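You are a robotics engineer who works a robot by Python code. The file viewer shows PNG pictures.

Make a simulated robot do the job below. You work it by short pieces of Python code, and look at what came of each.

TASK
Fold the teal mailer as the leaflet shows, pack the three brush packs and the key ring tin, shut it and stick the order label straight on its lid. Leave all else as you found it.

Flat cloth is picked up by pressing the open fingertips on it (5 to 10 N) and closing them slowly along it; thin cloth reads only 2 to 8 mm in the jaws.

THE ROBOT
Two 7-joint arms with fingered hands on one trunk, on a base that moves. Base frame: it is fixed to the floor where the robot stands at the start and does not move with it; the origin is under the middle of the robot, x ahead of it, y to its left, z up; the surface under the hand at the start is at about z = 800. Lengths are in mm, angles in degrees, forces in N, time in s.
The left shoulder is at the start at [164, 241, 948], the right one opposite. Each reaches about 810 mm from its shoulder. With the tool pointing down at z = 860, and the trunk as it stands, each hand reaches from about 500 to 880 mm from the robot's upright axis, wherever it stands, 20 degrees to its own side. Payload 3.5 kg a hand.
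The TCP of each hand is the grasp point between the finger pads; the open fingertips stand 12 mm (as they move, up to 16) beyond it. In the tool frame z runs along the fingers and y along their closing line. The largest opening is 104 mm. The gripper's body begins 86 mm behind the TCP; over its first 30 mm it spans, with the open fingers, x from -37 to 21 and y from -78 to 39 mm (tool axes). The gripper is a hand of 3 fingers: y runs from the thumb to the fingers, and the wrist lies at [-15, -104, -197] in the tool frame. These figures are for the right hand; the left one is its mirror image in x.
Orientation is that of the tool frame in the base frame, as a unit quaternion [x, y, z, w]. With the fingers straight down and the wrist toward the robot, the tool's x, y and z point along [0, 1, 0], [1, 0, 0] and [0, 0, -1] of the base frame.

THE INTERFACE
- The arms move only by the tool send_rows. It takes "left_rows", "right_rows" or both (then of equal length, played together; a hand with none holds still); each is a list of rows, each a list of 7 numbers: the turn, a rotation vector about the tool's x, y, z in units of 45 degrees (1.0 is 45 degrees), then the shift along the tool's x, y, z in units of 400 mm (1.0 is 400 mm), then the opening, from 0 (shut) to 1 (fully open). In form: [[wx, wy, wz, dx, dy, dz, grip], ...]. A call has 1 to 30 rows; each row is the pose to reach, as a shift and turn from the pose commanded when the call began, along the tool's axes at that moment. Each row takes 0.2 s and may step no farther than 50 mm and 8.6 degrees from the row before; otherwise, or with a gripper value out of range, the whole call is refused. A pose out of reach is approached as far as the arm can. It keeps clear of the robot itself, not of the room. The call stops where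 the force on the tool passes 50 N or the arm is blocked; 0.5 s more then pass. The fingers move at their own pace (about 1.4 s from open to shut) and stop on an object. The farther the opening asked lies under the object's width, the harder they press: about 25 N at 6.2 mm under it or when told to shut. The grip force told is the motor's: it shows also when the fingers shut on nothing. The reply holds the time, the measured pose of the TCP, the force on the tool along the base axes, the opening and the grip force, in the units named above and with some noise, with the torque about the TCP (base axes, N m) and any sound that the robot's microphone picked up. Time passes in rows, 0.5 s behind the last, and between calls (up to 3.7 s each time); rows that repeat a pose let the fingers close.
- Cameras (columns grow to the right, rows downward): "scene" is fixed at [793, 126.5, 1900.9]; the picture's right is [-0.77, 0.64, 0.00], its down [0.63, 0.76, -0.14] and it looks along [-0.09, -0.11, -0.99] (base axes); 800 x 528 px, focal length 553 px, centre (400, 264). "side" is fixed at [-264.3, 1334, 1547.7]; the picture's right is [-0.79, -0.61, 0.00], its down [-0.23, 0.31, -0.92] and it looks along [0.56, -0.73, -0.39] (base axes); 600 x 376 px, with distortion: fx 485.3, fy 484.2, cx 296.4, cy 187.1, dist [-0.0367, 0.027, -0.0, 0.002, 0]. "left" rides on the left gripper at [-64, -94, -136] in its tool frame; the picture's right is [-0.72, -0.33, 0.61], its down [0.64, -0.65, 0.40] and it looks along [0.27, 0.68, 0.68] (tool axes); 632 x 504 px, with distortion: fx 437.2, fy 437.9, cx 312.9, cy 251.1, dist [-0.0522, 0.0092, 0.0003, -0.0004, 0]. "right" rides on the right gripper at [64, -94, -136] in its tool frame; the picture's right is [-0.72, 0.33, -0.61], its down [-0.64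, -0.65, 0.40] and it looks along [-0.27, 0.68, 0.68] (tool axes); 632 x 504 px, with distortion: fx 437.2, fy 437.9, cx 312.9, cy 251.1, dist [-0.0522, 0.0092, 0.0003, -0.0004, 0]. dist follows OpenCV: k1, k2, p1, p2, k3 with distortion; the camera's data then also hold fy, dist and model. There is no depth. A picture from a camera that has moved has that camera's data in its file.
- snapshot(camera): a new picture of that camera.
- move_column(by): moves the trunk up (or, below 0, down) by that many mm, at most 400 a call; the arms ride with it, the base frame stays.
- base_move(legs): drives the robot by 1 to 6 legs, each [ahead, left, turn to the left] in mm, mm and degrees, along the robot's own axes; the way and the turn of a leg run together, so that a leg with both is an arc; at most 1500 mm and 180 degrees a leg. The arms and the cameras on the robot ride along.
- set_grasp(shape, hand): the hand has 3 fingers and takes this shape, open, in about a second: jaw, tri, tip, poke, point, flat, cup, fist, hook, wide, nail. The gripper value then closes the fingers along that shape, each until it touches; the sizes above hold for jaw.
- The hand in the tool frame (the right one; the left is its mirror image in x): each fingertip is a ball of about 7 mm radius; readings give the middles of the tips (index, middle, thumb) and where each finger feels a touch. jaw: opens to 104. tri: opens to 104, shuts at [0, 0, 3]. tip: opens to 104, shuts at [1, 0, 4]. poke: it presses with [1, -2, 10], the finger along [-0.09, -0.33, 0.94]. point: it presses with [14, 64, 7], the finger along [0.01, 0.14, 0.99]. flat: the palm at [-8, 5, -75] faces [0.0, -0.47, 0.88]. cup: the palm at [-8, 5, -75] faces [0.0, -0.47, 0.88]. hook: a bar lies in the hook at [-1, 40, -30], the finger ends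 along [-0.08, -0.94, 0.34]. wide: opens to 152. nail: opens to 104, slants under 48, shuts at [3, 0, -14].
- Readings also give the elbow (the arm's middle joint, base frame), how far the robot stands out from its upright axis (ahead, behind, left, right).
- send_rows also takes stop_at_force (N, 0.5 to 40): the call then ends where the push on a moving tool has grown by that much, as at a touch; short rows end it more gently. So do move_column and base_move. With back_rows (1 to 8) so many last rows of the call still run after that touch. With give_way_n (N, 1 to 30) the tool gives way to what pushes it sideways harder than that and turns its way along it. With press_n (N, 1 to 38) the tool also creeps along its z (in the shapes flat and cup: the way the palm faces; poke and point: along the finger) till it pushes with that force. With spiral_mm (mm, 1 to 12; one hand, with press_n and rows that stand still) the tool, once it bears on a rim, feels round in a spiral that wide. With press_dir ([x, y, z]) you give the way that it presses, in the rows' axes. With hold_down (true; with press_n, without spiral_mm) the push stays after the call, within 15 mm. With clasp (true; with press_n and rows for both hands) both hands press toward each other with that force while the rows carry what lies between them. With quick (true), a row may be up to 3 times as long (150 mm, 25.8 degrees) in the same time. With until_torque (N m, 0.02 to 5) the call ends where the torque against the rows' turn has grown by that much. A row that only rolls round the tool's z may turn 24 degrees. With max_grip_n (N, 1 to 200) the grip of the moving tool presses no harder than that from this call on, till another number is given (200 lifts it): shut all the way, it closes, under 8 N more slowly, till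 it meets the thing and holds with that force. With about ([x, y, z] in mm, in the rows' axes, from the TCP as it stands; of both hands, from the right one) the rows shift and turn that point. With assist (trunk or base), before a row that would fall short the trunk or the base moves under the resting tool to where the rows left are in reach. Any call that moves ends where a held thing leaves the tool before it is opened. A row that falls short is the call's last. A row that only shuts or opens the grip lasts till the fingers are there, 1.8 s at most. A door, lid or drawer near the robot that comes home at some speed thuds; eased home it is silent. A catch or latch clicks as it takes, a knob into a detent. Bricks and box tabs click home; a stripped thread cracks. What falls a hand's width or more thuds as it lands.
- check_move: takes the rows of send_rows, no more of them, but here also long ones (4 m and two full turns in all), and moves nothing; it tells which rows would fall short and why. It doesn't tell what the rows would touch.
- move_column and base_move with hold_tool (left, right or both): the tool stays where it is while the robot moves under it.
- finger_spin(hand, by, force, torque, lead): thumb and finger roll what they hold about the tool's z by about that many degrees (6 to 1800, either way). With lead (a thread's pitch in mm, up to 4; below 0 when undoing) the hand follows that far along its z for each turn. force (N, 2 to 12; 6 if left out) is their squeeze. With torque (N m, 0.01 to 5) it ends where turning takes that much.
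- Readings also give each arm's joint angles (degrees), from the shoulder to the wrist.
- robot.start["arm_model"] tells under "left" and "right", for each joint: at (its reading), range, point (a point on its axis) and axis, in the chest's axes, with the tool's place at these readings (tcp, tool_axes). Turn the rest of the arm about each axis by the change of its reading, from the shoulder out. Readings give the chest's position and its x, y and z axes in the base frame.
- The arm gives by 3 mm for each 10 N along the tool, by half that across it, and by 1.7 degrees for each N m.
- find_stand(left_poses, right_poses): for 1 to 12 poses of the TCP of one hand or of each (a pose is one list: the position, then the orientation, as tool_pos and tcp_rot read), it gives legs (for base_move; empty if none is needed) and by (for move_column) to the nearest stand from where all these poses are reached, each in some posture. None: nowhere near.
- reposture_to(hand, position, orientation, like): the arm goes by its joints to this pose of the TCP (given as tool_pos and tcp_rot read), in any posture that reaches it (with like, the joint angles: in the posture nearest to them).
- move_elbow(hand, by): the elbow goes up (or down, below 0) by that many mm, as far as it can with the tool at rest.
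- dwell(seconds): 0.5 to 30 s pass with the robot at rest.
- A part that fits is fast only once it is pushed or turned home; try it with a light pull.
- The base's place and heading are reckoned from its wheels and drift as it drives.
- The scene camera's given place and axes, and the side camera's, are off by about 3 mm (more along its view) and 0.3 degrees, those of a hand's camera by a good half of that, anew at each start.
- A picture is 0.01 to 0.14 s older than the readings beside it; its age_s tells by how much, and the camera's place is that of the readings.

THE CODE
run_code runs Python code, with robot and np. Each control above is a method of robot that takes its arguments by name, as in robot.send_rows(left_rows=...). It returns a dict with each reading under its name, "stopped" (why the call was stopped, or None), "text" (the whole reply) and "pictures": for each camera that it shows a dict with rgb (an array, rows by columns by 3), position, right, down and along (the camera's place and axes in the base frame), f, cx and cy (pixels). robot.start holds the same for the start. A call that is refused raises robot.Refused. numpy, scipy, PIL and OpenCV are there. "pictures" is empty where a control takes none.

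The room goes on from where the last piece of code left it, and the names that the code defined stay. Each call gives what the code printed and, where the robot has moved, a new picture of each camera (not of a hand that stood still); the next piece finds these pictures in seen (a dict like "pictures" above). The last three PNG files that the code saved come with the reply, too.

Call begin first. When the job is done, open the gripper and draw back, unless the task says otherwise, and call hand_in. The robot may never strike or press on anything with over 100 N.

Request:
begin()

```text
The code runs in /workdir/runs/start0.
t: 0.0
left_tool_pos: [565.2, 120.7, 1107.2]
left_tcp_rot: [0.707, 0.707, 0.0, 0.0]
left_wrist_force: [0.1, 0.2, 0.2]
left_ft_torque: [0.02, 0.0, 0.02]
left_gripper_width: 103.5
left_grasp_force: 0.0
left_shape: jaw
left_fingertips: [[-6.5, 58.1, 3.3], [12.1, 59.6, 3.3], [0.0, -58.7, 1.7]]
left_joint angles: [146.8, 22.3, -62.3, 81.6, 81.8, -115.2, 56.5]
left_elbow: [399.1, 330.6, 1116.8]
right_tool_pos: [493.2, -242.9, 1029.6]
right_tcp_rot: [0.707, 0.708, 0.0, 0.0]
right_wrist_force: [0.0, 0.7, 0.1]
right_ft_torque: [0.01, -0.02, 0.02]
right_gripper_width: 103.6
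right_grasp_force: 0.0
right_shape: jaw
right_fingertips: [[6.1, 57.9, 3.6], [-11.3, 58.9, 4.3], [0.1, -59.4, 1.9]]
right_joint angles: [137.4, 52.5, -55.1, 115.6, 92.9, -115.2, 61.2]
right_elbow: [341.6, -462.7, 1043.2]
trunk travel left (down, up): [-50.0, 704.0]
robot x, y, heading: [-3.9, -0.7, -0.1]
stands out: [642.0, 240.0, 408.0, 540.0]
chest position: [144.8, 0.5, 955.6]
chest axes: [[0.9141, 0.0, -0.4054], [0.0, 1.0, 0.0], [0.4054, 0.0, 0.9141]]
at 0 s; pictures: scene, right, left, side
```

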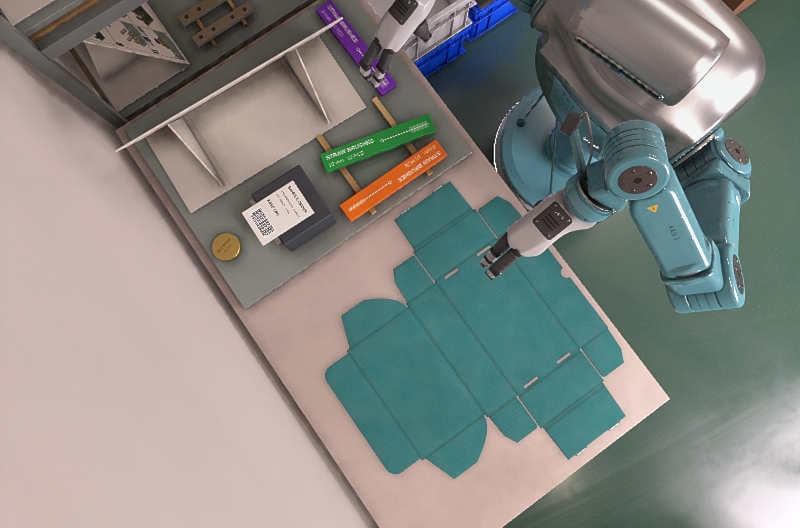

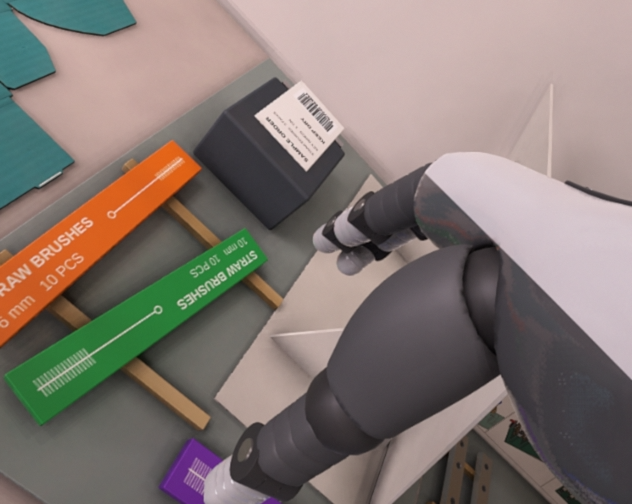

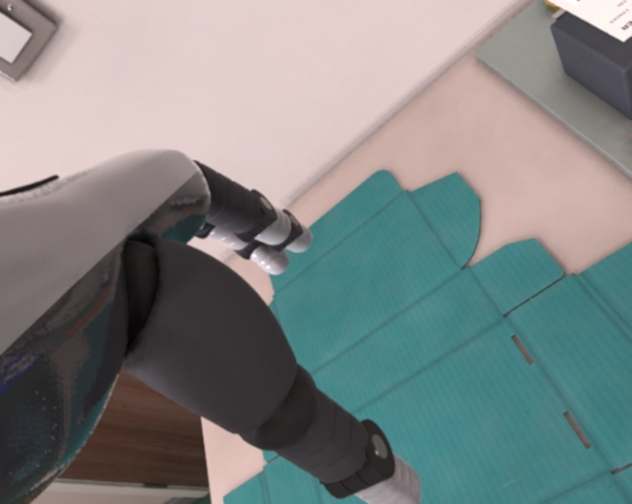

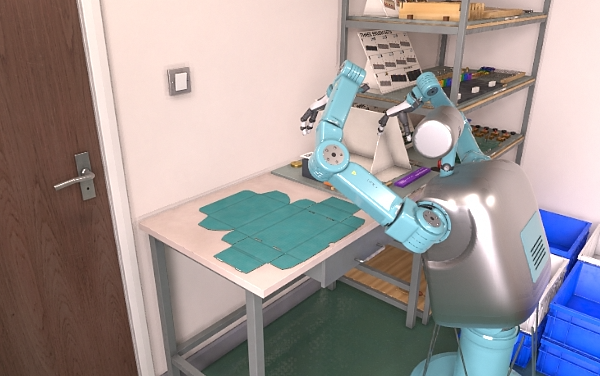

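```python
import cv2, json
from PIL import Image
S=robot.start
print(S.keys())
print(S['arm_model'])
for k,p in S['pictures'].items():
    print(k,{kk:(v if kk!='rgb' else v.shape) for kk,v in p.items()})
def save(img,name,scale=1,box=None):
    if box is not None:
        img=img[box[1]:box[3],box[0]:box[2]]
    if scale!=1:
        img=cv2.resize(img,None,fx=scale,fy=scale,interpolation=cv2.INTER_CUBIC)
    Image.fromarray(np.ascontiguousarray(img)).save(name)
save(S['pictures']['side']['rgb'],'a.png',4,(260,0,560,220))
save(S['pictures']['scene']['rgb'],'b.png',3,(60,0,480,320))
save(S['pictures']['scene']['rgb'],'c.png',3,(300,160,680,500))
```

```text
dict_keys(['stopped', 'text', 't', 'left_tool_pos', 'left_tcp_rot', 'left_wrist_force', 'left_ft_torque', 'left_gripper_width', 'left_grasp_force', 'left_shape', 'left_fingertips', 'left_joint angles', 'left_elbow', 'right_tool_pos', 'right_tcp_rot', 'right_wrist_force', 'right_ft_torque', 'right_gripper_width', 'right_grasp_force', 'right_shape', 'right_fingertips', 'right_joint angles', 'right_elbow', 'trunk travel left (down, up)', 'robot x, y, heading', 'stands out', 'chest position', 'chest axes', 'pictures', 'arm_model'])
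{'left': {'at': [146.8, 22.35, -62.31, 81.62, 81.77, -115.17, 56.5], 'range': [[-66.0, 170.0], [-23.0, 147.0], [-147.0, 147.0], [2.0, 144.0], [-164.0, 164.0], [-115.0, 115.0], [-172.0, 172.0]], 'point': [[20.0, 173.5, 0.0], [20.0, 240.5, 0.0], [65.8, 274.9, 70.0], [166.9, 331.7, 248.8], [170.7, 278.7, 325.9], [146.3, 135.8, 447.7], [194.4, 135.8, 420.9]], 'axis': [[0.0, -1.0, 0.0], [-0.8368, 0.0, 0.5475], [-0.5064, -0.3802, -0.7739], [0.8377, -0.4298, -0.3369], [0.1285, 0.7548, -0.6433], [-0.4054, -0.552, -0.7287], [-0.8738, -0.0002, 0.4863]], 'slides': [False, False, False, False, False, False, False], 'tcp': [321.7, 120.7, 309.7], 'tool_axes': [[-0.0002, 1.0, 0.0], [0.9142, 0.0002, 0.4052], [0.4052, 0.0, -0.9142]]}, 'right': {'at': [137.36, 52.5, -55.14, 115.56, 92.87, -115.16, 61.16], 'range': [[-66.0, 170.0], [-23.0, 147.0], [-147.0, 147.0], [2.0, 144.0], [-164.0, 164.0], [-115.0, 115.0], [-172.0, 172.0]], 'point': [[20.0, -173.5, 0.0], [20.0, -240.5, 0.0], [57.3, -312.3, 40.5], [145.0, -465.4, 159.9], [141.7, -409.2, 234.7], [111.5, -259.1, 346.0], [159.6, -259.1, 319.3]], 'axis': [[0.0, -1.0, 0.0], [0.7356, 0.0, -0.6774], [0.4124, -0.7934, 0.4478], [-0.9108, -0.3479, 0.2223], [-0.1594, 0.793, 0.588], [0.426, -0.4821, 0.7656], [0.8738, 0.0, -0.4862]], 'slides': [False, False, False, False, False, False, False], 'tcp': [286.9, -244.0, 208.0], 'tool_axes': [[-0.0002, 1.0, -0.0003], [0.9142, 0.0003, 0.4053], [0.4053, -0.0002, -0.9142]]}}
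scene {'position': array([ 793. ,  126.5, 1900.9]), 'right': array([-0.7713,  0.6364,  0.    ]), 'down': array([ 0.6297,  0.7632, -0.1447]), 'along': array([-0.0921, -0.1116, -0.9895]), 'f': 552.6, 'cx': 400.0, 'cy': 264.0, 'age_s': 0.114, 'rgb': (528, 800, 3)}
right {'position': array([ 397.6, -180.4, 1166.2]), 'right': array([ 0.3271, -0.7187,  0.6136]), 'down': array([-0.6524, -0.6415, -0.4035]), 'along': array([ 0.6836, -0.2684, -0.6787]), 'f': 437.2, 'cx': 312.9, 'cy': 251.1, 'fy': 437.9, 'dist': array([-0.0522,  0.0092,  0.0003, -0.0004,  0.    ]), 'model': 'radial', 'age_s': 0.026, 'rgb': (504, 632, 3)}
left {'position': array([ 470.4,   56.5, 1244.6]), 'right': array([-0.3267, -0.7192, -0.6132]), 'down': array([-0.6533,  0.6407, -0.4034]), 'along': array([ 0.6831,  0.2687, -0.6791]), 'f': 437.2, 'cx': 312.9, 'cy': 251.1, 'fy': 437.9, 'dist': array([-0.0522,  0.0092,  0.0003, -0.0004,  0.    ]), 'model': 'radial', 'age_s': 0.044, 'rgb': (504, 632, 3)}
side {'position': array([-264.3, 1334. , 1547.7]), 'right': array([-0.7944, -0.6074,  0.    ]), 'down': array([-0.2344,  0.3065, -0.9226]), 'along': array([ 0.5604, -0.7329, -0.3859]), 'f': 485.3, 'cx': 296.4, 'cy': 187.1, 'fy': 484.2, 'dist': array([-0.0367,  0.027 , -0.    ,  0.002 ,  0.    ]), 'model': 'radial', 'age_s': 0.072, 'rgb': (376, 600, 3)}
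at 0 s; pictures: a.png, b.png, c.png
```

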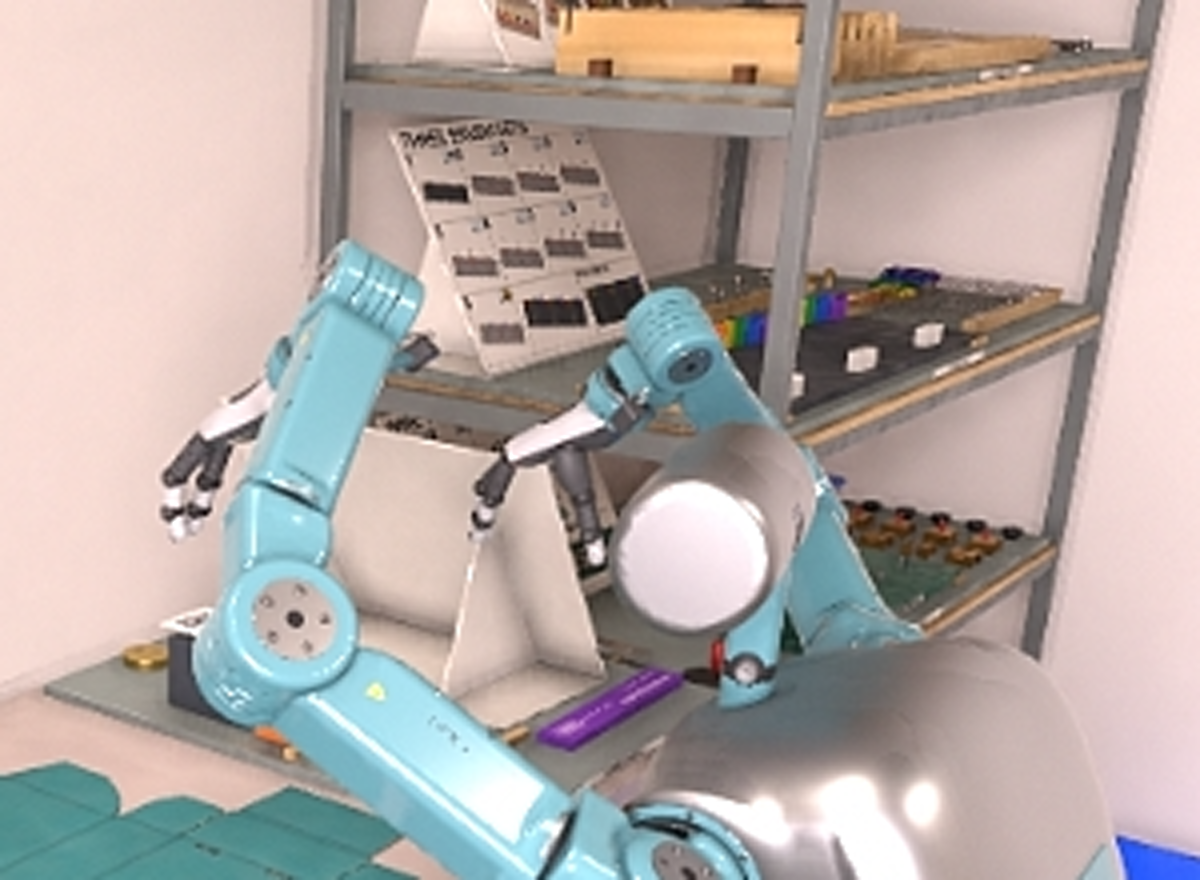

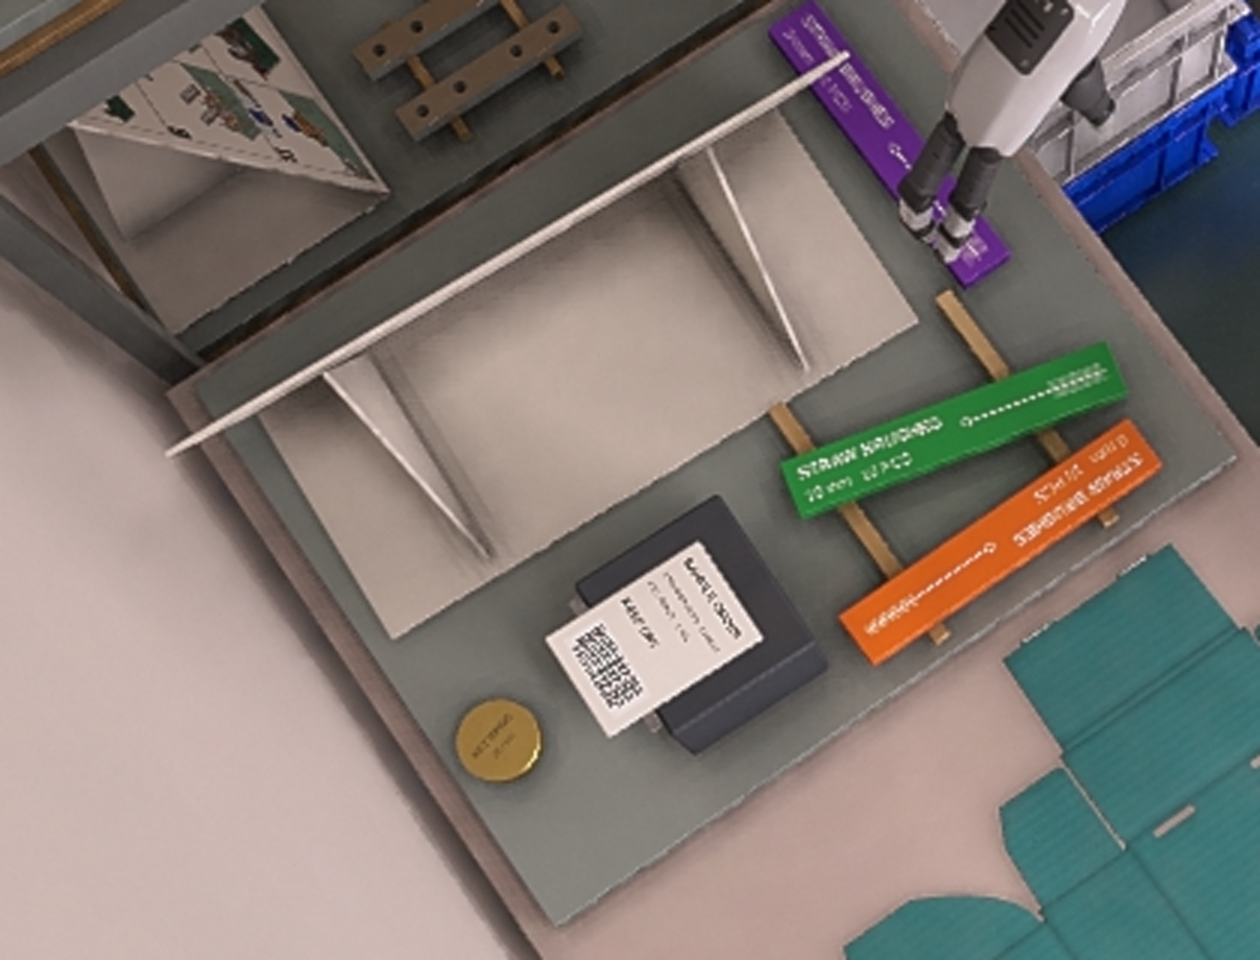

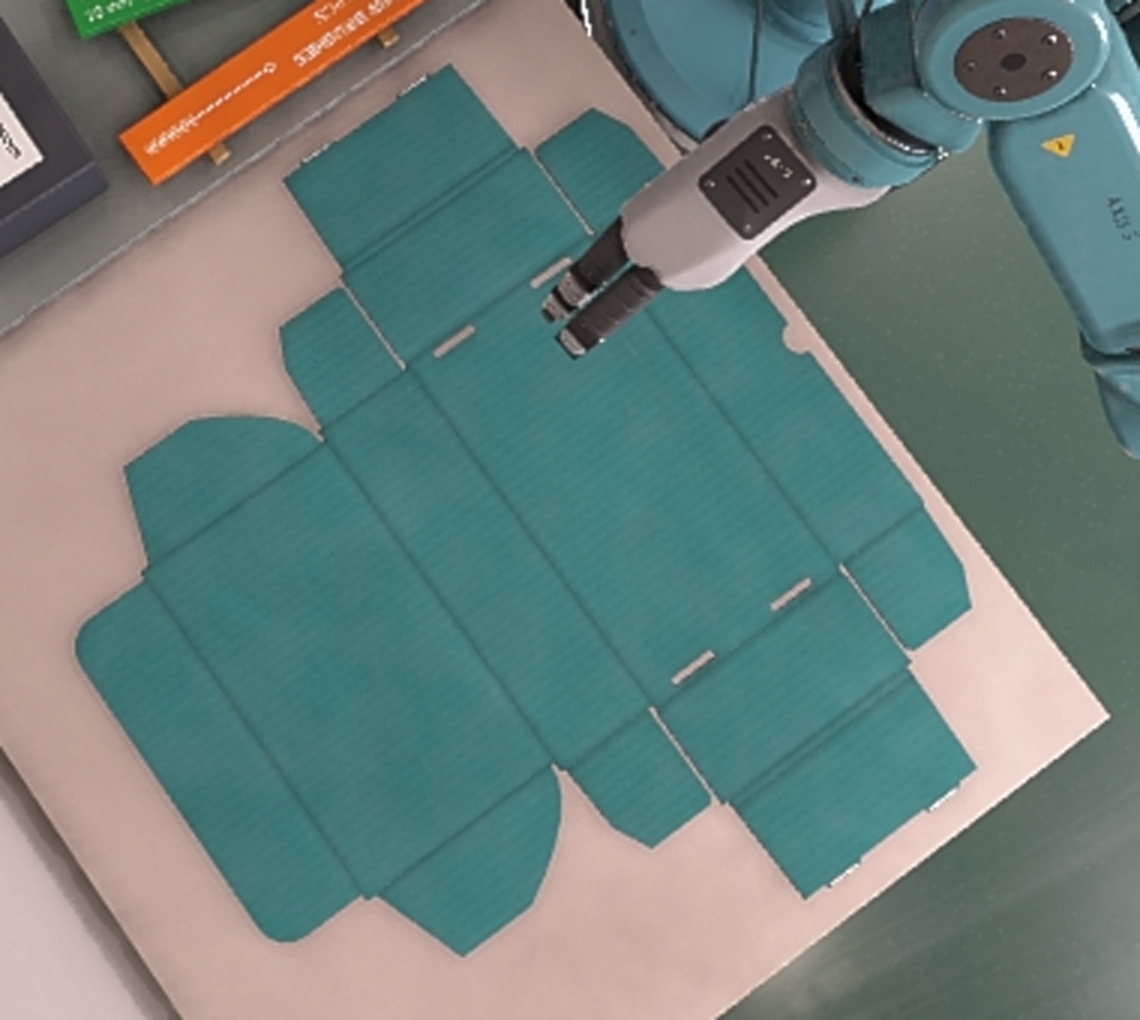

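```python
from scipy.spatial.transform import Rotation as Rot
from PIL import ImageDraw
np.set_printoptions(precision=1,suppress=True,linewidth=160)
def camK(p):
    return np.array([[p['f'],0,p['cx']],[0,p.get('fy',p['f']),p['cy']],[0,0,1.]]), np.array(p.get('dist',np.zeros(5)),float)
def camR(p):
    R=np.array([p['right'],p['down'],p['along']],float)
    u,s,vt=np.linalg.svd(R); return u@vt
def ray(p,uv):
    K,d=camK(p)
    n=cv2.undistortPoints(np.array(uv,float).reshape(-1,1,2),K,d).reshape(-1,2)
    v=np.c_[n,np.ones(len(n))]@camR(p)
    return v/np.linalg.norm(v,axis=1,keepdims=True)
def onz(p,uv,z):
    v=ray(p,uv); o=np.array(p['position'],float)
    r=o+v*((z-o[2])/v[:,2])[:,None]
    return r[0] if np.ndim(uv)==1 else r
def onplane(p,uv,p0,n):
    v=ray(p,uv); o=np.array(p['position'],float); n=np.array(n,float)
    r=o+v*(((np.array(p0)-o)@n)/(v@n))[:,None]
    return r[0] if np.ndim(uv)==1 else r
def proj(p,X):
    X=np.array(X,float); one=X.ndim==1
    X=X.reshape(-1,3)
    c=(X-np.array(p['position']))@camR(p).T
    K,d=camK(p)
    x=c[:,0]/c[:,2]; y=c[:,1]/c[:,2]; r2=x*x+y*y
    k=1+d[0]*r2+d[1]*r2*r2+d[4]*r2**3
    xd=x*k+2*d[2]*x*y+d[3]*(r2+2*x*x); yd=y*k+d[2]*(r2+2*y*y)+2*d[3]*x*y
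    r=np.c_[K[0,0]*xd+K[0,2],K[1,1]*yd+K[1,2]]
    r[(c[:,2]<=0)|(r2>2.5)]=-1e4
    return r[0] if one else r
def tri(obs):
    A=np.zeros((3,3));b=np.zeros(3)
    for p,uv in obs:
        v=ray(p,uv)[0];o=np.array(p['position']);M=np.eye(3)-np.outer(v,v);A+=M;b+=M@o
    X=np.linalg.solve(A,b)
    return X,[np.round(proj(p,X)-np.array(uv),1) for p,uv in obs]
def ortho(p,z,xr,yr,s=1.0,name=None,grid=50):
    # up = +x, left = +y
    H=int((xr[1]-xr[0])*s);W=int((yr[1]-yr[0])*s)
    jj,ii=np.meshgrid(np.arange(W),np.arange(H))
    X=np.stack([xr[1]-ii/s,yr[1]-jj/s,np.full(ii.shape,float(z))],-1).reshape(-1,3)
    uv=proj(p,X).reshape(H,W,2).astype(np.float32)
    img=cv2.remap(p['rgb'],uv[...,0],uv[...,1],cv2.INTER_CUBIC)
    if name:
        im=Image.fromarray(img);d=ImageDraw.Draw(im,'RGBA')
        if grid:
            for x in range(int(np.ceil(xr[0]/grid))*grid,int(xr[1])+1,grid):
                d.line([(0,(xr[1]-x)*s),(W,(xr[1]-x)*s)],fill=(255,255,0,70));d.text((2,(xr[1]-x)*s),str(x),fill=(255,0,0,255))
            for y in range(int(np.ceil(yr[0]/grid))*grid,int(yr[1])+1,grid):
                d.line([((yr[1]-y)*s,0),((yr[1]-y)*s,H)],fill=(255,255,0,70));d.text(((yr[1]-y)*s+2,2),str(y),fill=(255,0,0,255))
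        im.save(name)
    return img
P0=S['pictures']
_=ortho(P0['scene'],800,(250,1100),(-750,620),1.1,'a.png')
```

```text
at 0 s; pictures: a.png
```

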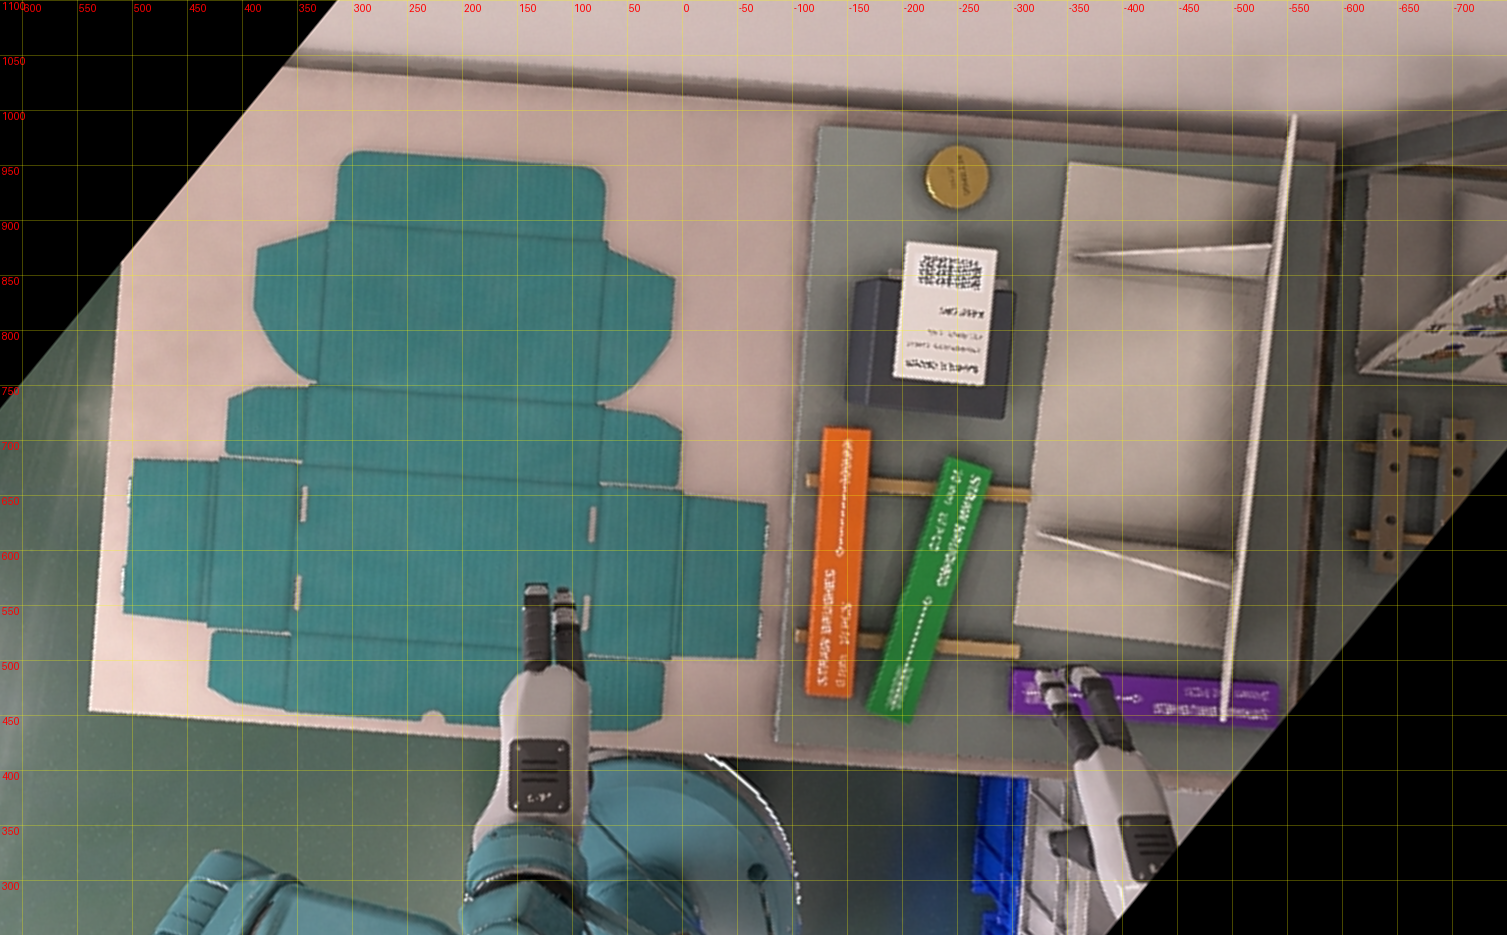

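```python
sc,sd,rc,lc=P0['scene'],P0['side'],P0['right'],P0['left']
print(tri([(sc,(343,17)),(sd,(396,114))]))
print('far top',tri([(sc,(115,152)),(rc,(552,85))]))
print('base near corner',tri([(sc,(366,107)),(rc,(215,400))]))
print('base far corner',tri([(sc,(191.5,213)),(rc,(371,175))]))
print('label corners',tri([(sc,(242,211)),(rc,(344,127))]),tri([(sc,(263.5,245.5)),(rc,(302,81))]),tri([(sc,(314.5,212)),(rc,(255,114))]),tri([(sc,(292,180)),(rc,(305,170))]))
print('table corner',tri([(sc,(669,399)),(sd,(265,291))]))
save(sd['rgb'],'a.png',3,(100,0,600,376))
save(rc['rgb'],'b.png',2)
save(lc['rgb'],'c.png',2)
```

```text
(array([ 533.8, -328.4, 1093. ]), [array([ 0.4, -1.8]), array([-0.6,  0.3])])
far top (array([ 945.3, -384.9, 1078.2]), [array([-0.6, -1.1]), array([-1.5, -0.6])])
base near corner (array([ 537.7, -296.2,  818.1]), [array([-0.9, -1.1]), array([-3.1, -1.3])])
base far corner (array([ 949. , -343.6,  820. ]), [array([-0.8, -1. ]), array([-1.4, -0.7])])
label corners (array([ 863.2, -251.8,  895. ]), [array([-0., -0.]), array([-0.1, -0. ])]) (array([ 872.8, -177.7,  891.6]), [array([-1. , -0.9]), array([-1.9, -0.9])]) (array([ 760.3, -166.2,  893.8]), [array([-0.7, -0.6]), array([-1.6, -0.7])]) (array([ 754.3, -241. ,  891.5]), [array([-0.1, -0.1]), array([-0.2, -0.1])])
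table corner (array([454.3, 536.3, 802.9]), [array([ 0.2, -1.8]), array([-1.3,  0. ])])
at 0 s; pictures: a.png, b.png, c.png
```

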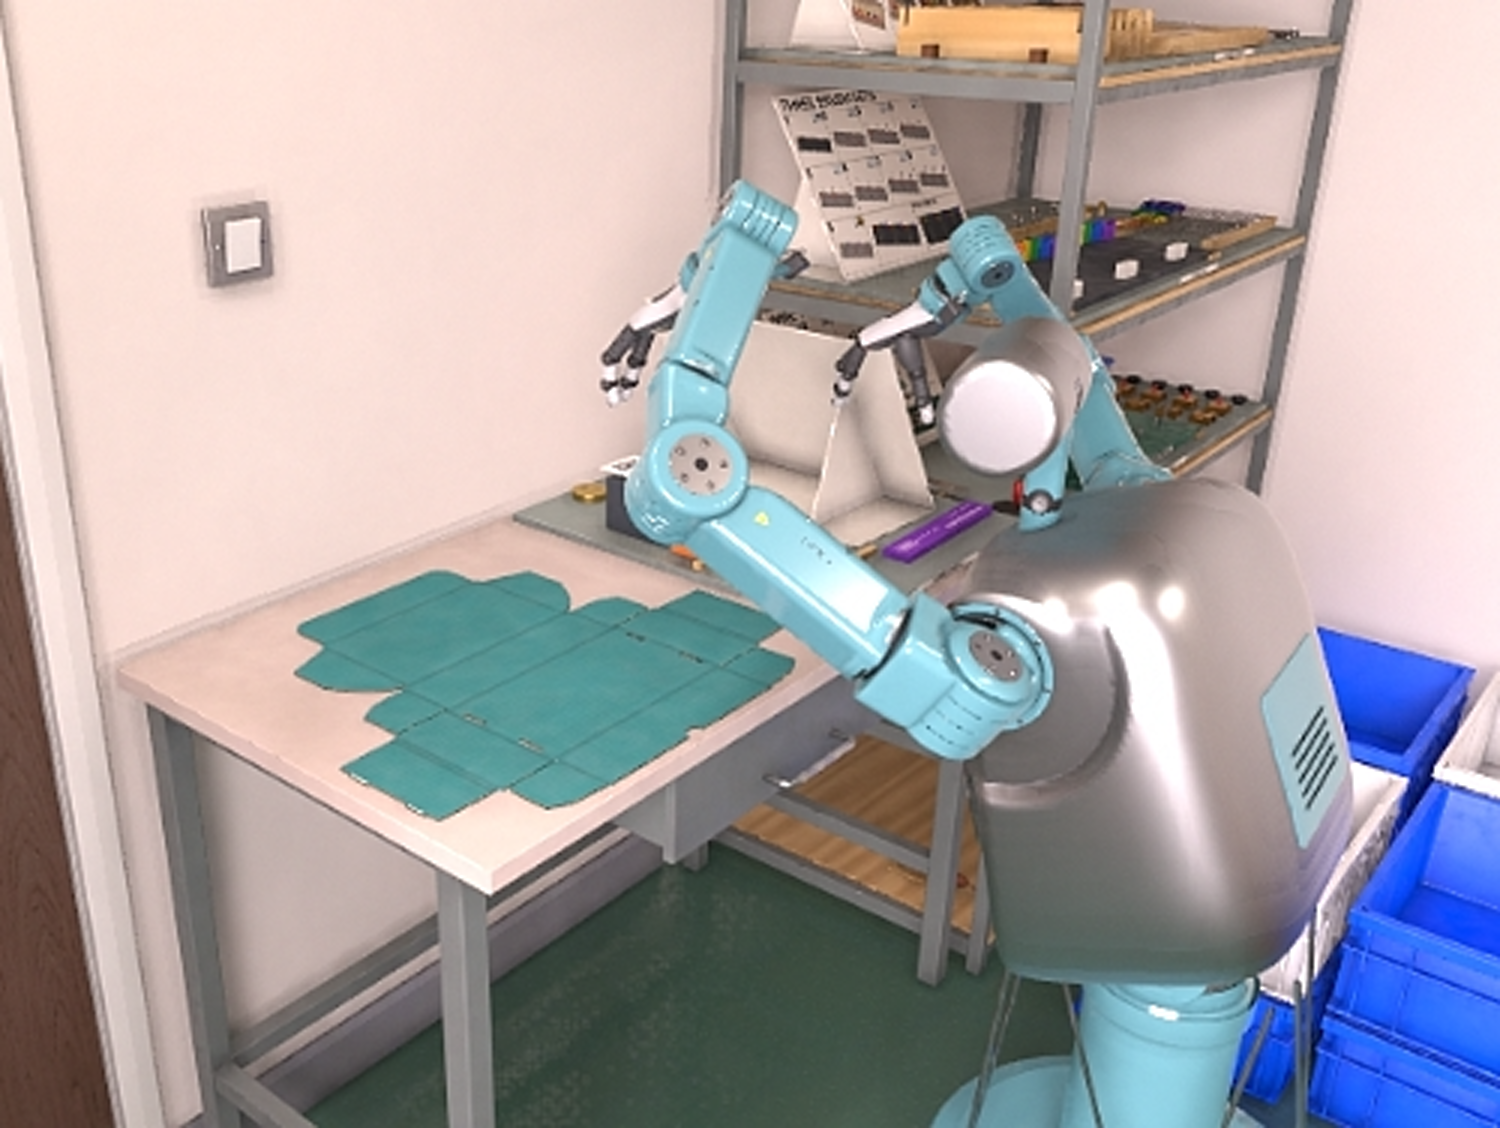

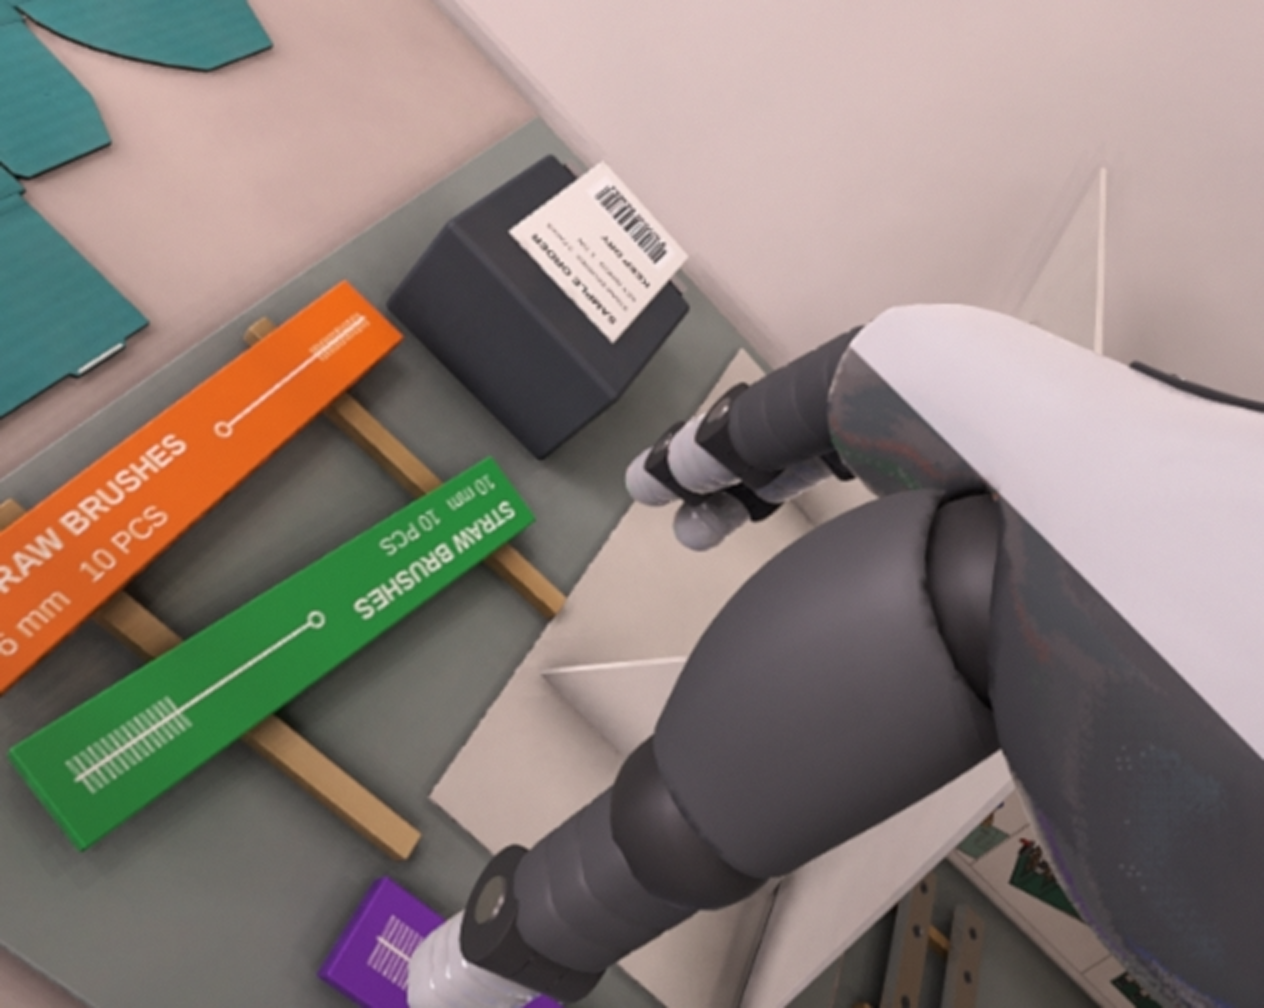

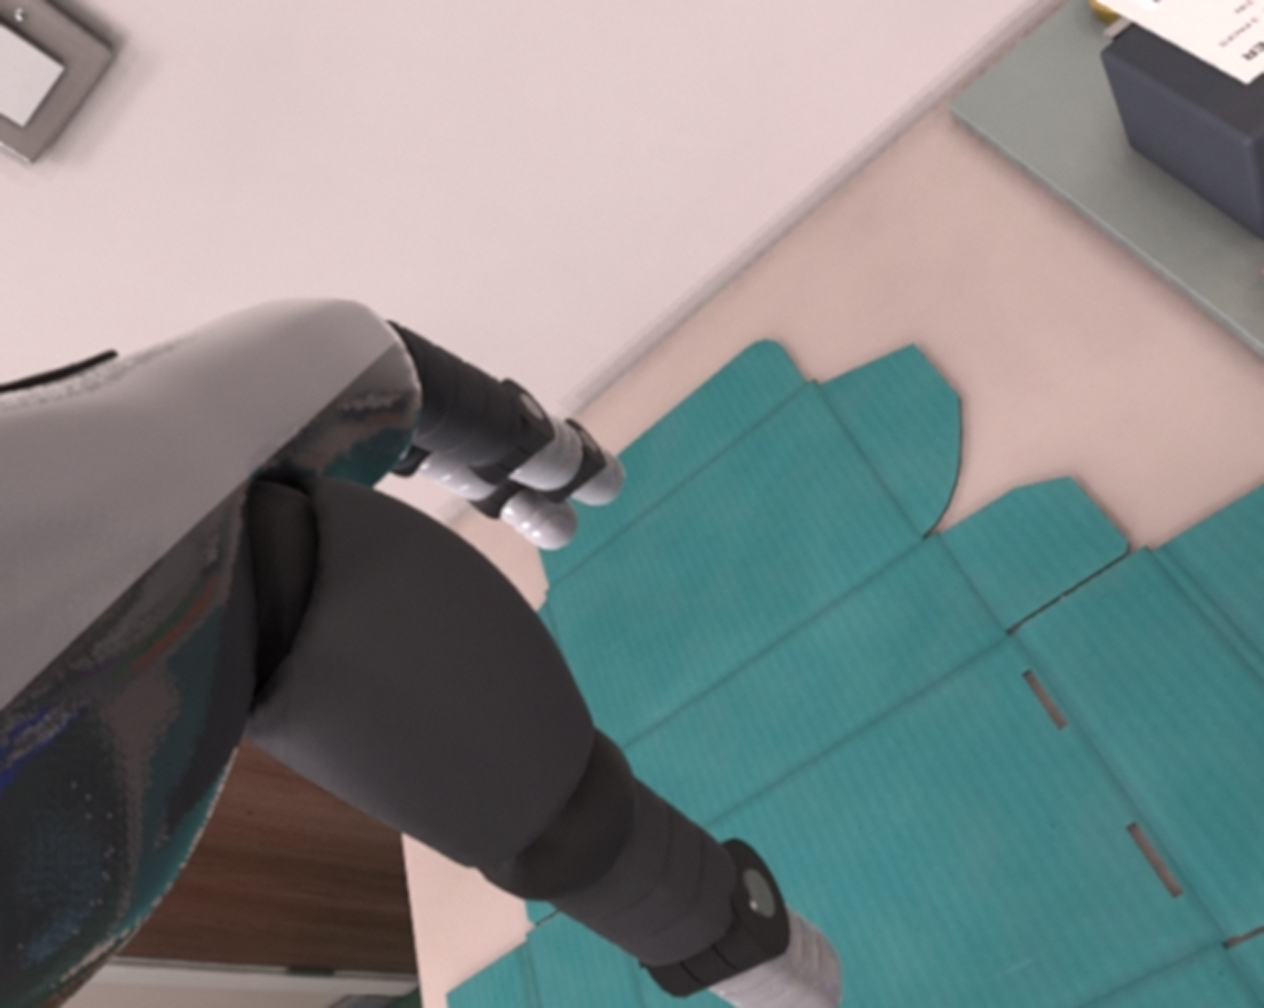

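```python
import time
print('post feet',onz(sd,(411.7,327),0),onz(sd,(425,324),0),onz(sd,(332,289),0))
# shelf side plane approx
for nm,uv in dict(near_post_mid=(456,110),near_post_top=(463,10),far_post=(343,30),shelf2_far=(357,96),shelf2_near=(432,107),shelf3=(400,28)).items():
    print(nm,onplane(sd,uv,(950,-600,0),(0.07,0.9976,0)))
AM=S['arm_model']
def fk_chest(h,q):
    m=AM[h]; R=np.eye(3); t=np.zeros(3); pts=[]
    for i in range(7):
        a=np.array(m['axis'][i]);a=a/np.linalg.norm(a);p=np.array(m['point'][i])
        pts.append(R@p+t)
        Ri=Rot.from_rotvec(a*np.radians(q[i]-m['at'][i])).as_matrix()
        t=t+R@(p-Ri@p); R=R@Ri
    return R@np.array(m['tcp'])+t, R@np.array(m['tool_axes']).T, np.array(pts)
def fk(h,q,st):
    C=np.array(st['chest axes']).T; c=np.array(st['chest position'])
    p,R,pts=fk_chest(h,q)
    return C@p+c,C@R,pts@C.T+c
for h in ('left','right'):
    print(fk(h,S[h+'_joint angles'],S))
r=robot.check_move(right_rows=[[0,0,0,0,0,-0.1,1]])
print(r.keys(),r['text'])
```

```text
post feet [ 453.9 -534.1    0. ] [ 411.4 -595.     0. ] [ 943.1 -567.2    0. ]
near_post_mid [ 383.7 -560.3 1087.7]
near_post_top [ 405.2 -561.8 1464.5]
far_post [ 951.9 -600.1 1362.1]
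shelf2_far [ 859.8 -593.7 1075.9]
shelf2_near [ 487.2 -567.5 1083.4]
shelf3 [ 664.2 -579.9 1386. ]
(array([ 564.2,  120.9, 1108.2]), array([[ 0.,  1., -0.],
       [ 1., -0.,  0.],
       [ 0., -0., -1.]]), array([[ 163.1,  174. ,  947.5],
       [ 163.1,  241. ,  947.5],
       [ 233.4,  275.3,  992.9],
       [ 398.3,  332. , 1115.4],
       [ 433. ,  278.9, 1184.3],
       [ 460. ,  136. , 1305.6],
       [ 493.1,  136. , 1261.5]]))
(array([ 491.1, -243.5, 1029.7]), array([[-0.,  1.,  0.],
       [ 1.,  0., -0.],
       [-0.,  0., -1.]]), array([[ 163.1, -173. ,  947.5],
       [ 163.1, -240. ,  947.5],
       [ 213.6, -311.8,  969.4],
       [ 342.1, -464.9, 1043.1],
       [ 369.3, -408.7, 1112.9],
       [ 386.5, -258.6, 1226.9],
       [ 419.7, -258.6, 1183. ]]))
dict_keys(['stopped', 'text', 'every row is in reach', 'right fingertips at the last pose, as now bent (base frame)', 'pictures']) every row is in reach
right fingertips at the last pose, as now bent (base frame): [[551.0, -238.0, 1067.0], [552.0, -255.0, 1066.0], [434.0, -244.0, 1068.0]]
at 0 s; pictures: scene, side
```

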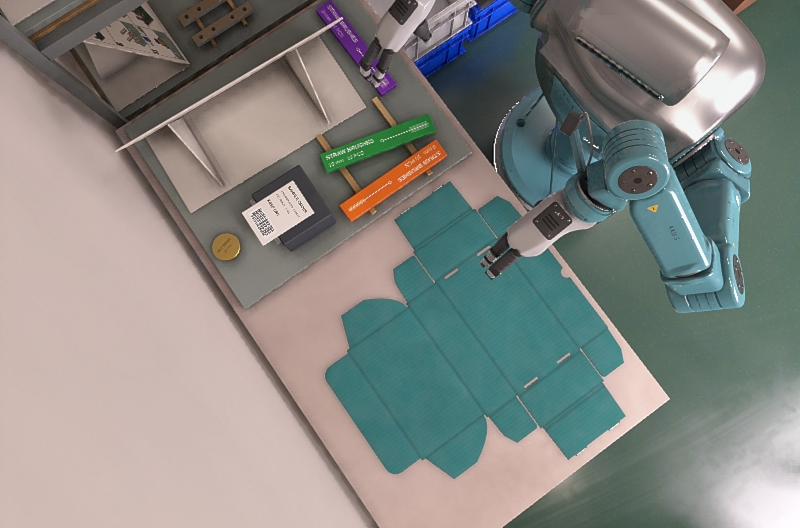

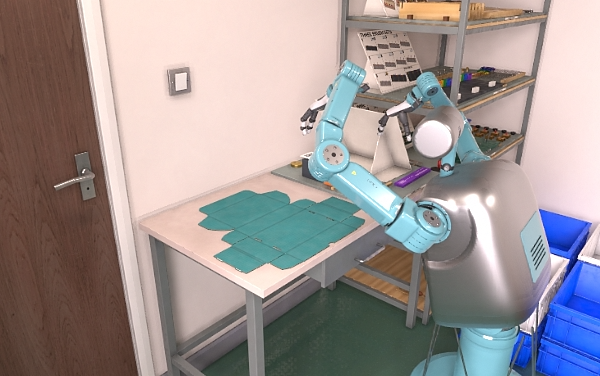

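```python
ST=dict(S)
CMD={}
def q2R(q): return Rot.from_quat(q).as_matrix()
def meas(h): return np.array(ST[h+'_tool_pos'],float), q2R(ST[h+'_tcp_rot'])
GR={'left':1.0,'right':1.0}
def upd(r,sync=None):
    for k,v in r.items():
        if k not in('pictures',): ST[k]=v
    return r
def sync(h=None):
    for hh in ([h] if h else ['left','right']): CMD[hh]=meas(hh)
sync()
def show(hs=('left','right')):
    if isinstance(hs,str): hs=[hs]
    for h in hs:
        print(h,'p',ST[h+'_tool_pos'],'F',ST[h+'_wrist_force'],'w',ST[h+'_gripper_width'],'gF',ST[h+'_grasp_force'],'q',np.round(ST[h+'_joint angles']).astype(int).tolist(),'elb',np.round(ST[h+'_elbow']).astype(int).tolist())
r=upd(robot.move_column(by=150)); print(r['text']); sync()
```

```text
t: 2.4
left_tool_pos: [565.7, 121.1, 1258.0]
left_tcp_rot: [0.707, 0.707, 0.001, 0.001]
left_wrist_force: [-0.4, -0.5, 0.4]
left_ft_torque: [0.03, 0.01, 0.01]
left_gripper_width: 103.5
left_grasp_force: 0.1
left_shape: jaw
left_fingertips: [[-6.5, 58.1, 3.3], [12.1, 59.6, 3.3], [0.0, -58.7, 1.7]]
left_joint angles: [128.4, 14.2, -53.3, 66.7, 64.1, -115.0, 42.9]
left_elbow: [360.7, 293.6, 1248.2]
right_tool_pos: [493.7, -243.8, 1178.8]
right_tcp_rot: [0.707, 0.707, -0.001, 0.003]
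right_wrist_force: [0.1, 0.0, 0.7]
right_ft_torque: [-0.01, 0.03, 0.02]
right_gripper_width: 103.6
right_grasp_force: 0.1
right_shape: jaw
right_fingertips: [[6.1, 57.9, 3.6], [-11.3, 58.9, 4.3], [0.1, -59.4, 1.9]]
right_joint angles: [118.0, 45.7, -51.3, 104.9, 79.8, -115.4, 51.5]
right_elbow: [313.1, -440.6, 1177.6]
trunk travel left (down, up): [-200.0, 554.0]
robot x, y, heading: [-3.8, -0.7, -0.1]
stands out: [642.0, 240.0, 370.0, 517.0]
chest position: [79.9, -0.3, 1104.7]
chest axes: [[0.9749, 0.0, -0.2226], [0.0, 1.0, 0.0], [0.2226, 0.0, 0.9749]]
at 2 s; pictures: scene, right, left, side
```

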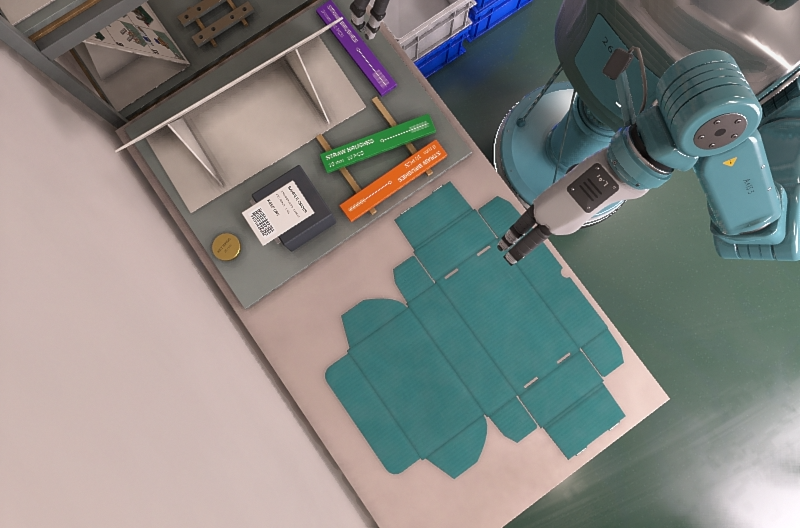

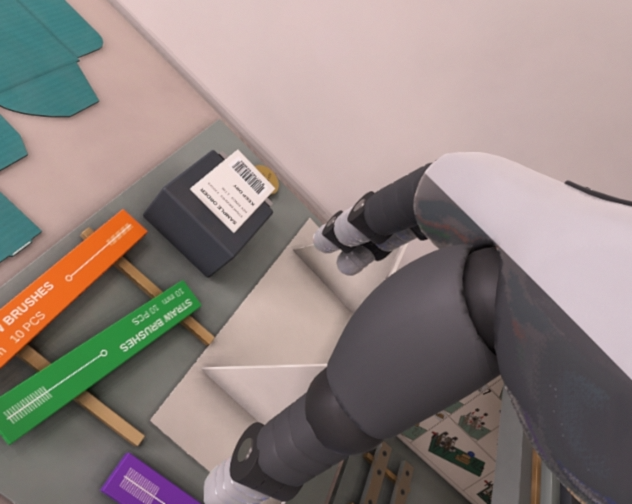

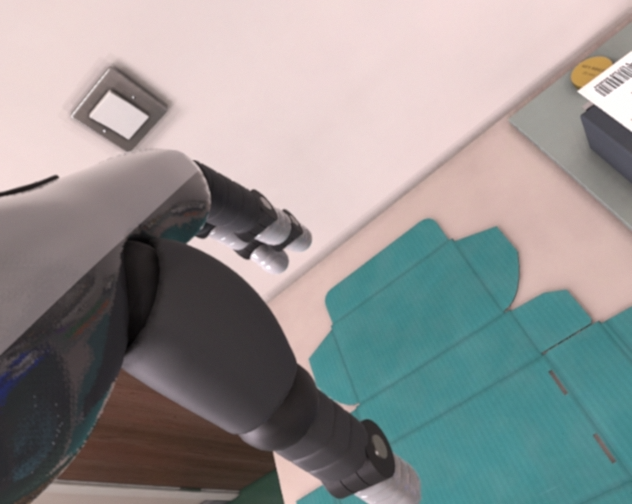

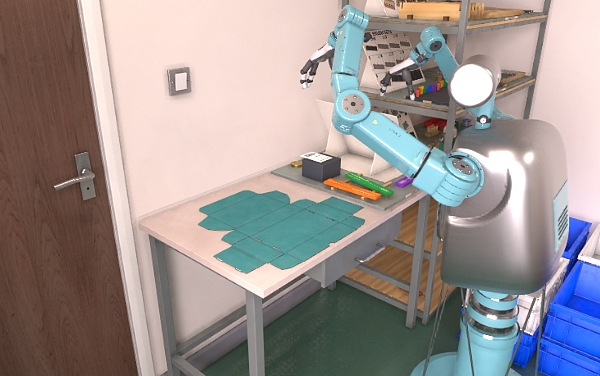

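```python
from scipy.optimize import least_squares, minimize
CAMT={'right':dict(p=np.array([64,-94,-136.]),R=np.array([[-0.72,0.33,-0.61],[-0.64,-0.65,0.40],[-0.27,0.68,0.68]])),
      'left':dict(p=np.array([-64,-94,-136.]),R=np.array([[-0.72,-0.33,0.61],[0.64,-0.65,0.40],[0.27,0.68,0.68]]))}
for h in CAMT:
    p,R=np.array(S[h+'_tool_pos']),q2R(S[h+'_tcp_rot'])
    CAMT[h]['R']=camR(P0[h])@R; CAMT[h]['p']=R.T@(P0[h]['position']-p)
    print(h,CAMT[h]['p'],np.round(CAMT[h]['R'],3).tolist())
def vcam(h,p,R):
    c=dict(P0[h]); c['position']=p+R@CAMT[h]['p']; M=CAMT[h]['R']@R.T
    c['right'],c['down'],c['along']=M; return c
mask=np.zeros((504,632),np.uint8)
cv2.fillPoly(mask,[np.array([(632,190),(450,148),(415,170),(312,230),(335,275),(355,290),(325,345),(305,385),(230,440),(200,490),(200,504),(632,504)])],255)
free=cv2.distanceTransform(cv2.copyMakeBorder(255-mask,1,1,1,1,cv2.BORDER_CONSTANT,value=0),cv2.DIST_L2,5)[1:-1,1:-1]
# leaflet
A_=np.array([534,-328,1088.]);B_=np.array([945,-383,1085.]);C_=np.array([930,-525,820.]);D_=np.array([515,-470,820.])
nL=np.cross(B_-A_,D_-A_);nL/=np.linalg.norm(nL); nL*=np.sign(nL[2]); print(nL)
LP=np.array([A_+(B_-A_)*a+(D_-A_)*b for a in np.linspace(0,1,6) for b in np.linspace(0,1,4)])
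HANDS=np.array([[6,59,3,12],[-11,59,4,12],[0,-60,2,12],[0,65,-40,22],[0,35,-85,30],[0,-55,-45,20],[-5,-45,-90,30],[-8,-20,-120,40],[-12,-65,-160,42],[64,-94,-136,32],[-15,-104,-197,50]],float)
def spheres(h,q,st):
    p,R,pts=fk(h,q,st)
    H=HANDS.copy()
    if h=='left': H[:,0]*=-1
    out=[np.c_[H[:,:3]@R.T+p,H[:,3]]]
    for a,b,r in ((1,3,62),(3,4,62),(4,5,52),(5,6,52)):
        t=np.linspace(0,1,4)[:,None]; out.append(np.c_[pts[a]*(1-t)+pts[b]*t,np.full(4,r)])
    return np.vstack(out),p,R
def boxd(X,c,R,hs):
    d=np.abs((X-c)@R)-hs
    return np.linalg.norm(np.maximum(d,0),axis=1)+np.minimum(d.max(1),0)
Rt=Rot.from_euler('z',-3.7,degrees=True).as_matrix()
e1=(B_-A_)/np.linalg.norm(B_-A_); RL=np.c_[e1,np.cross(nL,e1),nL]
def envd(sp):
    X=sp[:,:3]
    d1=boxd(X,np.array([390,-560,0])+Rt@np.array([300,-500,1000]),Rt,np.array([310,500,1000]))
    d2=boxd(X,(A_+C_)/2,RL,np.array([212,155,5]))
    d3=boxd(X,np.array([720,-390,860]),Rt,np.array([215,90,50]))
    d4=boxd(X,np.array([710,-10,780]),Rt,np.array([300,560,25]))
    d5=1010+(-0.065*0)*X[:,1]+0.065*X[:,1]-X[:,0]
    return np.min([d1,d2,d3,d4,d5],0)-sp[:,3]
def viewcost(q,st,pts=LP):
    sp,p,R=spheres('right',q,st); c=vcam('right',p,R)
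    uv=proj(c,pts); cl=np.clip(uv,[0,0],[631,503]); 
    f=free[cl[:,1].astype(int),cl[:,0].astype(int)]
    vis=np.clip(f/15,0,1)
    v=c['position']-pts; d=np.linalg.norm(v,axis=1); cs=np.clip(v@nL/d,0,1)
    res=np.minimum(437/d*cs,1.0)
    return -(vis*res).mean()+np.maximum(25-envd(sp),0).sum()*0.02
from scipy.optimize import differential_evolution
bnds=[(a+5,b-5) for a,b in AM['right']['range']]
t0=time.time()
for seed in range(3):
    o=differential_evolution(viewcost,bnds,args=(ST,),seed=seed,maxiter=80,popsize=12,polish=False)
    sp,p,R=spheres('right',o.x,ST);c=vcam('right',p,R)
    print(round(o.fun,3),o.x,'tcp',p,'cam',c['position'],np.round(c['along']*100),'clear',envd(sp).min(),'elb',fk('right',o.x,ST)[2][3],time.time()-t0)
```

```text
right [  62.6  -95.5 -136.6] [[-0.719, 0.326, -0.614], [-0.641, -0.653, 0.404], [-0.269, 0.683, 0.679]]
left [ -64.2  -94.8 -137.4] [[-0.719, -0.327, 0.613], [0.641, -0.653, 0.403], [0.269, 0.683, 0.679]]
[-0.1 -0.9  0.5]
-0.476 [ 126.5  112.2  -67.4   71.9  134.1 -103.7  152.6] tcp [ 319.9 -616.7 1171. ] cam [ 221.8 -761.2 1205.6] [ 50.  78. -38.] clear 40.2356291473933 elb [  13.2 -530.1 1074.5] 5.520654201507568
-0.47 [ 12.4 138.2   1.2 102.5 -38.   41.6 -14.3] tcp [ 574.3 -385.4 1157.2] cam [ 487.7 -471.5 1286.9] [ 40.  36. -84.] clear 32.141510303843816 elb [ 129.8 -441.3 1325.3] 10.387105941772461
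-0.502 [ 80.5 117.5 -80.4  65.9   0.8  94.3 -77.8] tcp [ 324.  -619.6 1110.9] cam [ 243.6 -778.1 1121.1] [ 45.  86. -24.] clear 28.04234295676099 elb [  -4.2 -521.5 1147.9] 15.258754968643188
at 2 s; pictures: none, as the robot has not moved
```

```python
q0=np.array(ST['right_joint angles'])
def vc2(q):
    sp,p,R=spheres('right',q,ST); c=vcam('right',p,R)
    return viewcost(q,ST)+max(0,-560-c['position'][1])*0.01+0.00001*np.sum((q-q0)**2)*0.5
bn=[(max(a+5,x-90),min(b-5,x+90)) for (a,b),x in zip(AM['right']['range'],q0)]
sols=[]
for seed in range(4):
    o=differential_evolution(vc2,bn,seed=seed,maxiter=100,popsize=12,polish=False)
    sp,p,R=spheres('right',o.x,ST);c=vcam('right',p,R);sols.append(o.x)
    print(round(viewcost(o.x,ST),3),o.x,'tcp',p,'cam',c['position'],np.round(c['along']*100),'clear',envd(sp).min().round(),'elb',fk('right',o.x,ST)[2][3],np.round(R.T*100).tolist())
```

```text
-0.537 [110.3  43.6 -47.1  44.4  81.2 -98.8 139.2] tcp [ 688.3 -402.5 1142.6] cam [ 650.4 -514.  1276.3] [ 18.  48. -86.] clear 26.0 elb [ 327.7 -433.7 1149.8] [[67.0, -74.0, 4.0], [-20.0, -22.0, -96.0], [72.0, 63.0, -29.0]]
-0.492 [120.5 117.8 -75.5 121.5 119.1 -63.5 135.2] tcp [ 415.5 -435.7 1136.1] cam [ 321.5 -546.8 1238.7] [ 55.  47. -69.] clear 26.0 elb [ -13.2 -520.6 1071.9] [[59.0, -72.0, 36.0], [28.0, -24.0, -93.0], [76.0, 65.0, 7.0]]
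-0.512 [ 142.5  125.9 -101.7  121.5  117.6  -60.9  117.3] tcp [ 414.1 -436.9 1085.5] cam [ 316.2 -559.2 1170.2] [ 61.  54. -58.] clear 26.0 elb [ -15.5 -501.6  997.4] [[59.0, -67.0, 45.0], [45.0, -18.0, -87.0], [67.0, 72.0, 20.0]]
-0.498 [130.2 100.2 -88.1 115.8 107.8 -70.6 140.2] tcp [ 481.2 -399.2 1105.1] cam [ 415.9 -501.7 1235.3] [ 39.  41. -82.] clear 27.0 elb [  76.9 -542.7 1089.6] [[71.0, -60.0, 36.0], [17.0, -35.0, -92.0], [68.0, 72.0, -14.0]]
at 2 s; pictures: none, as the robot has not moved
```

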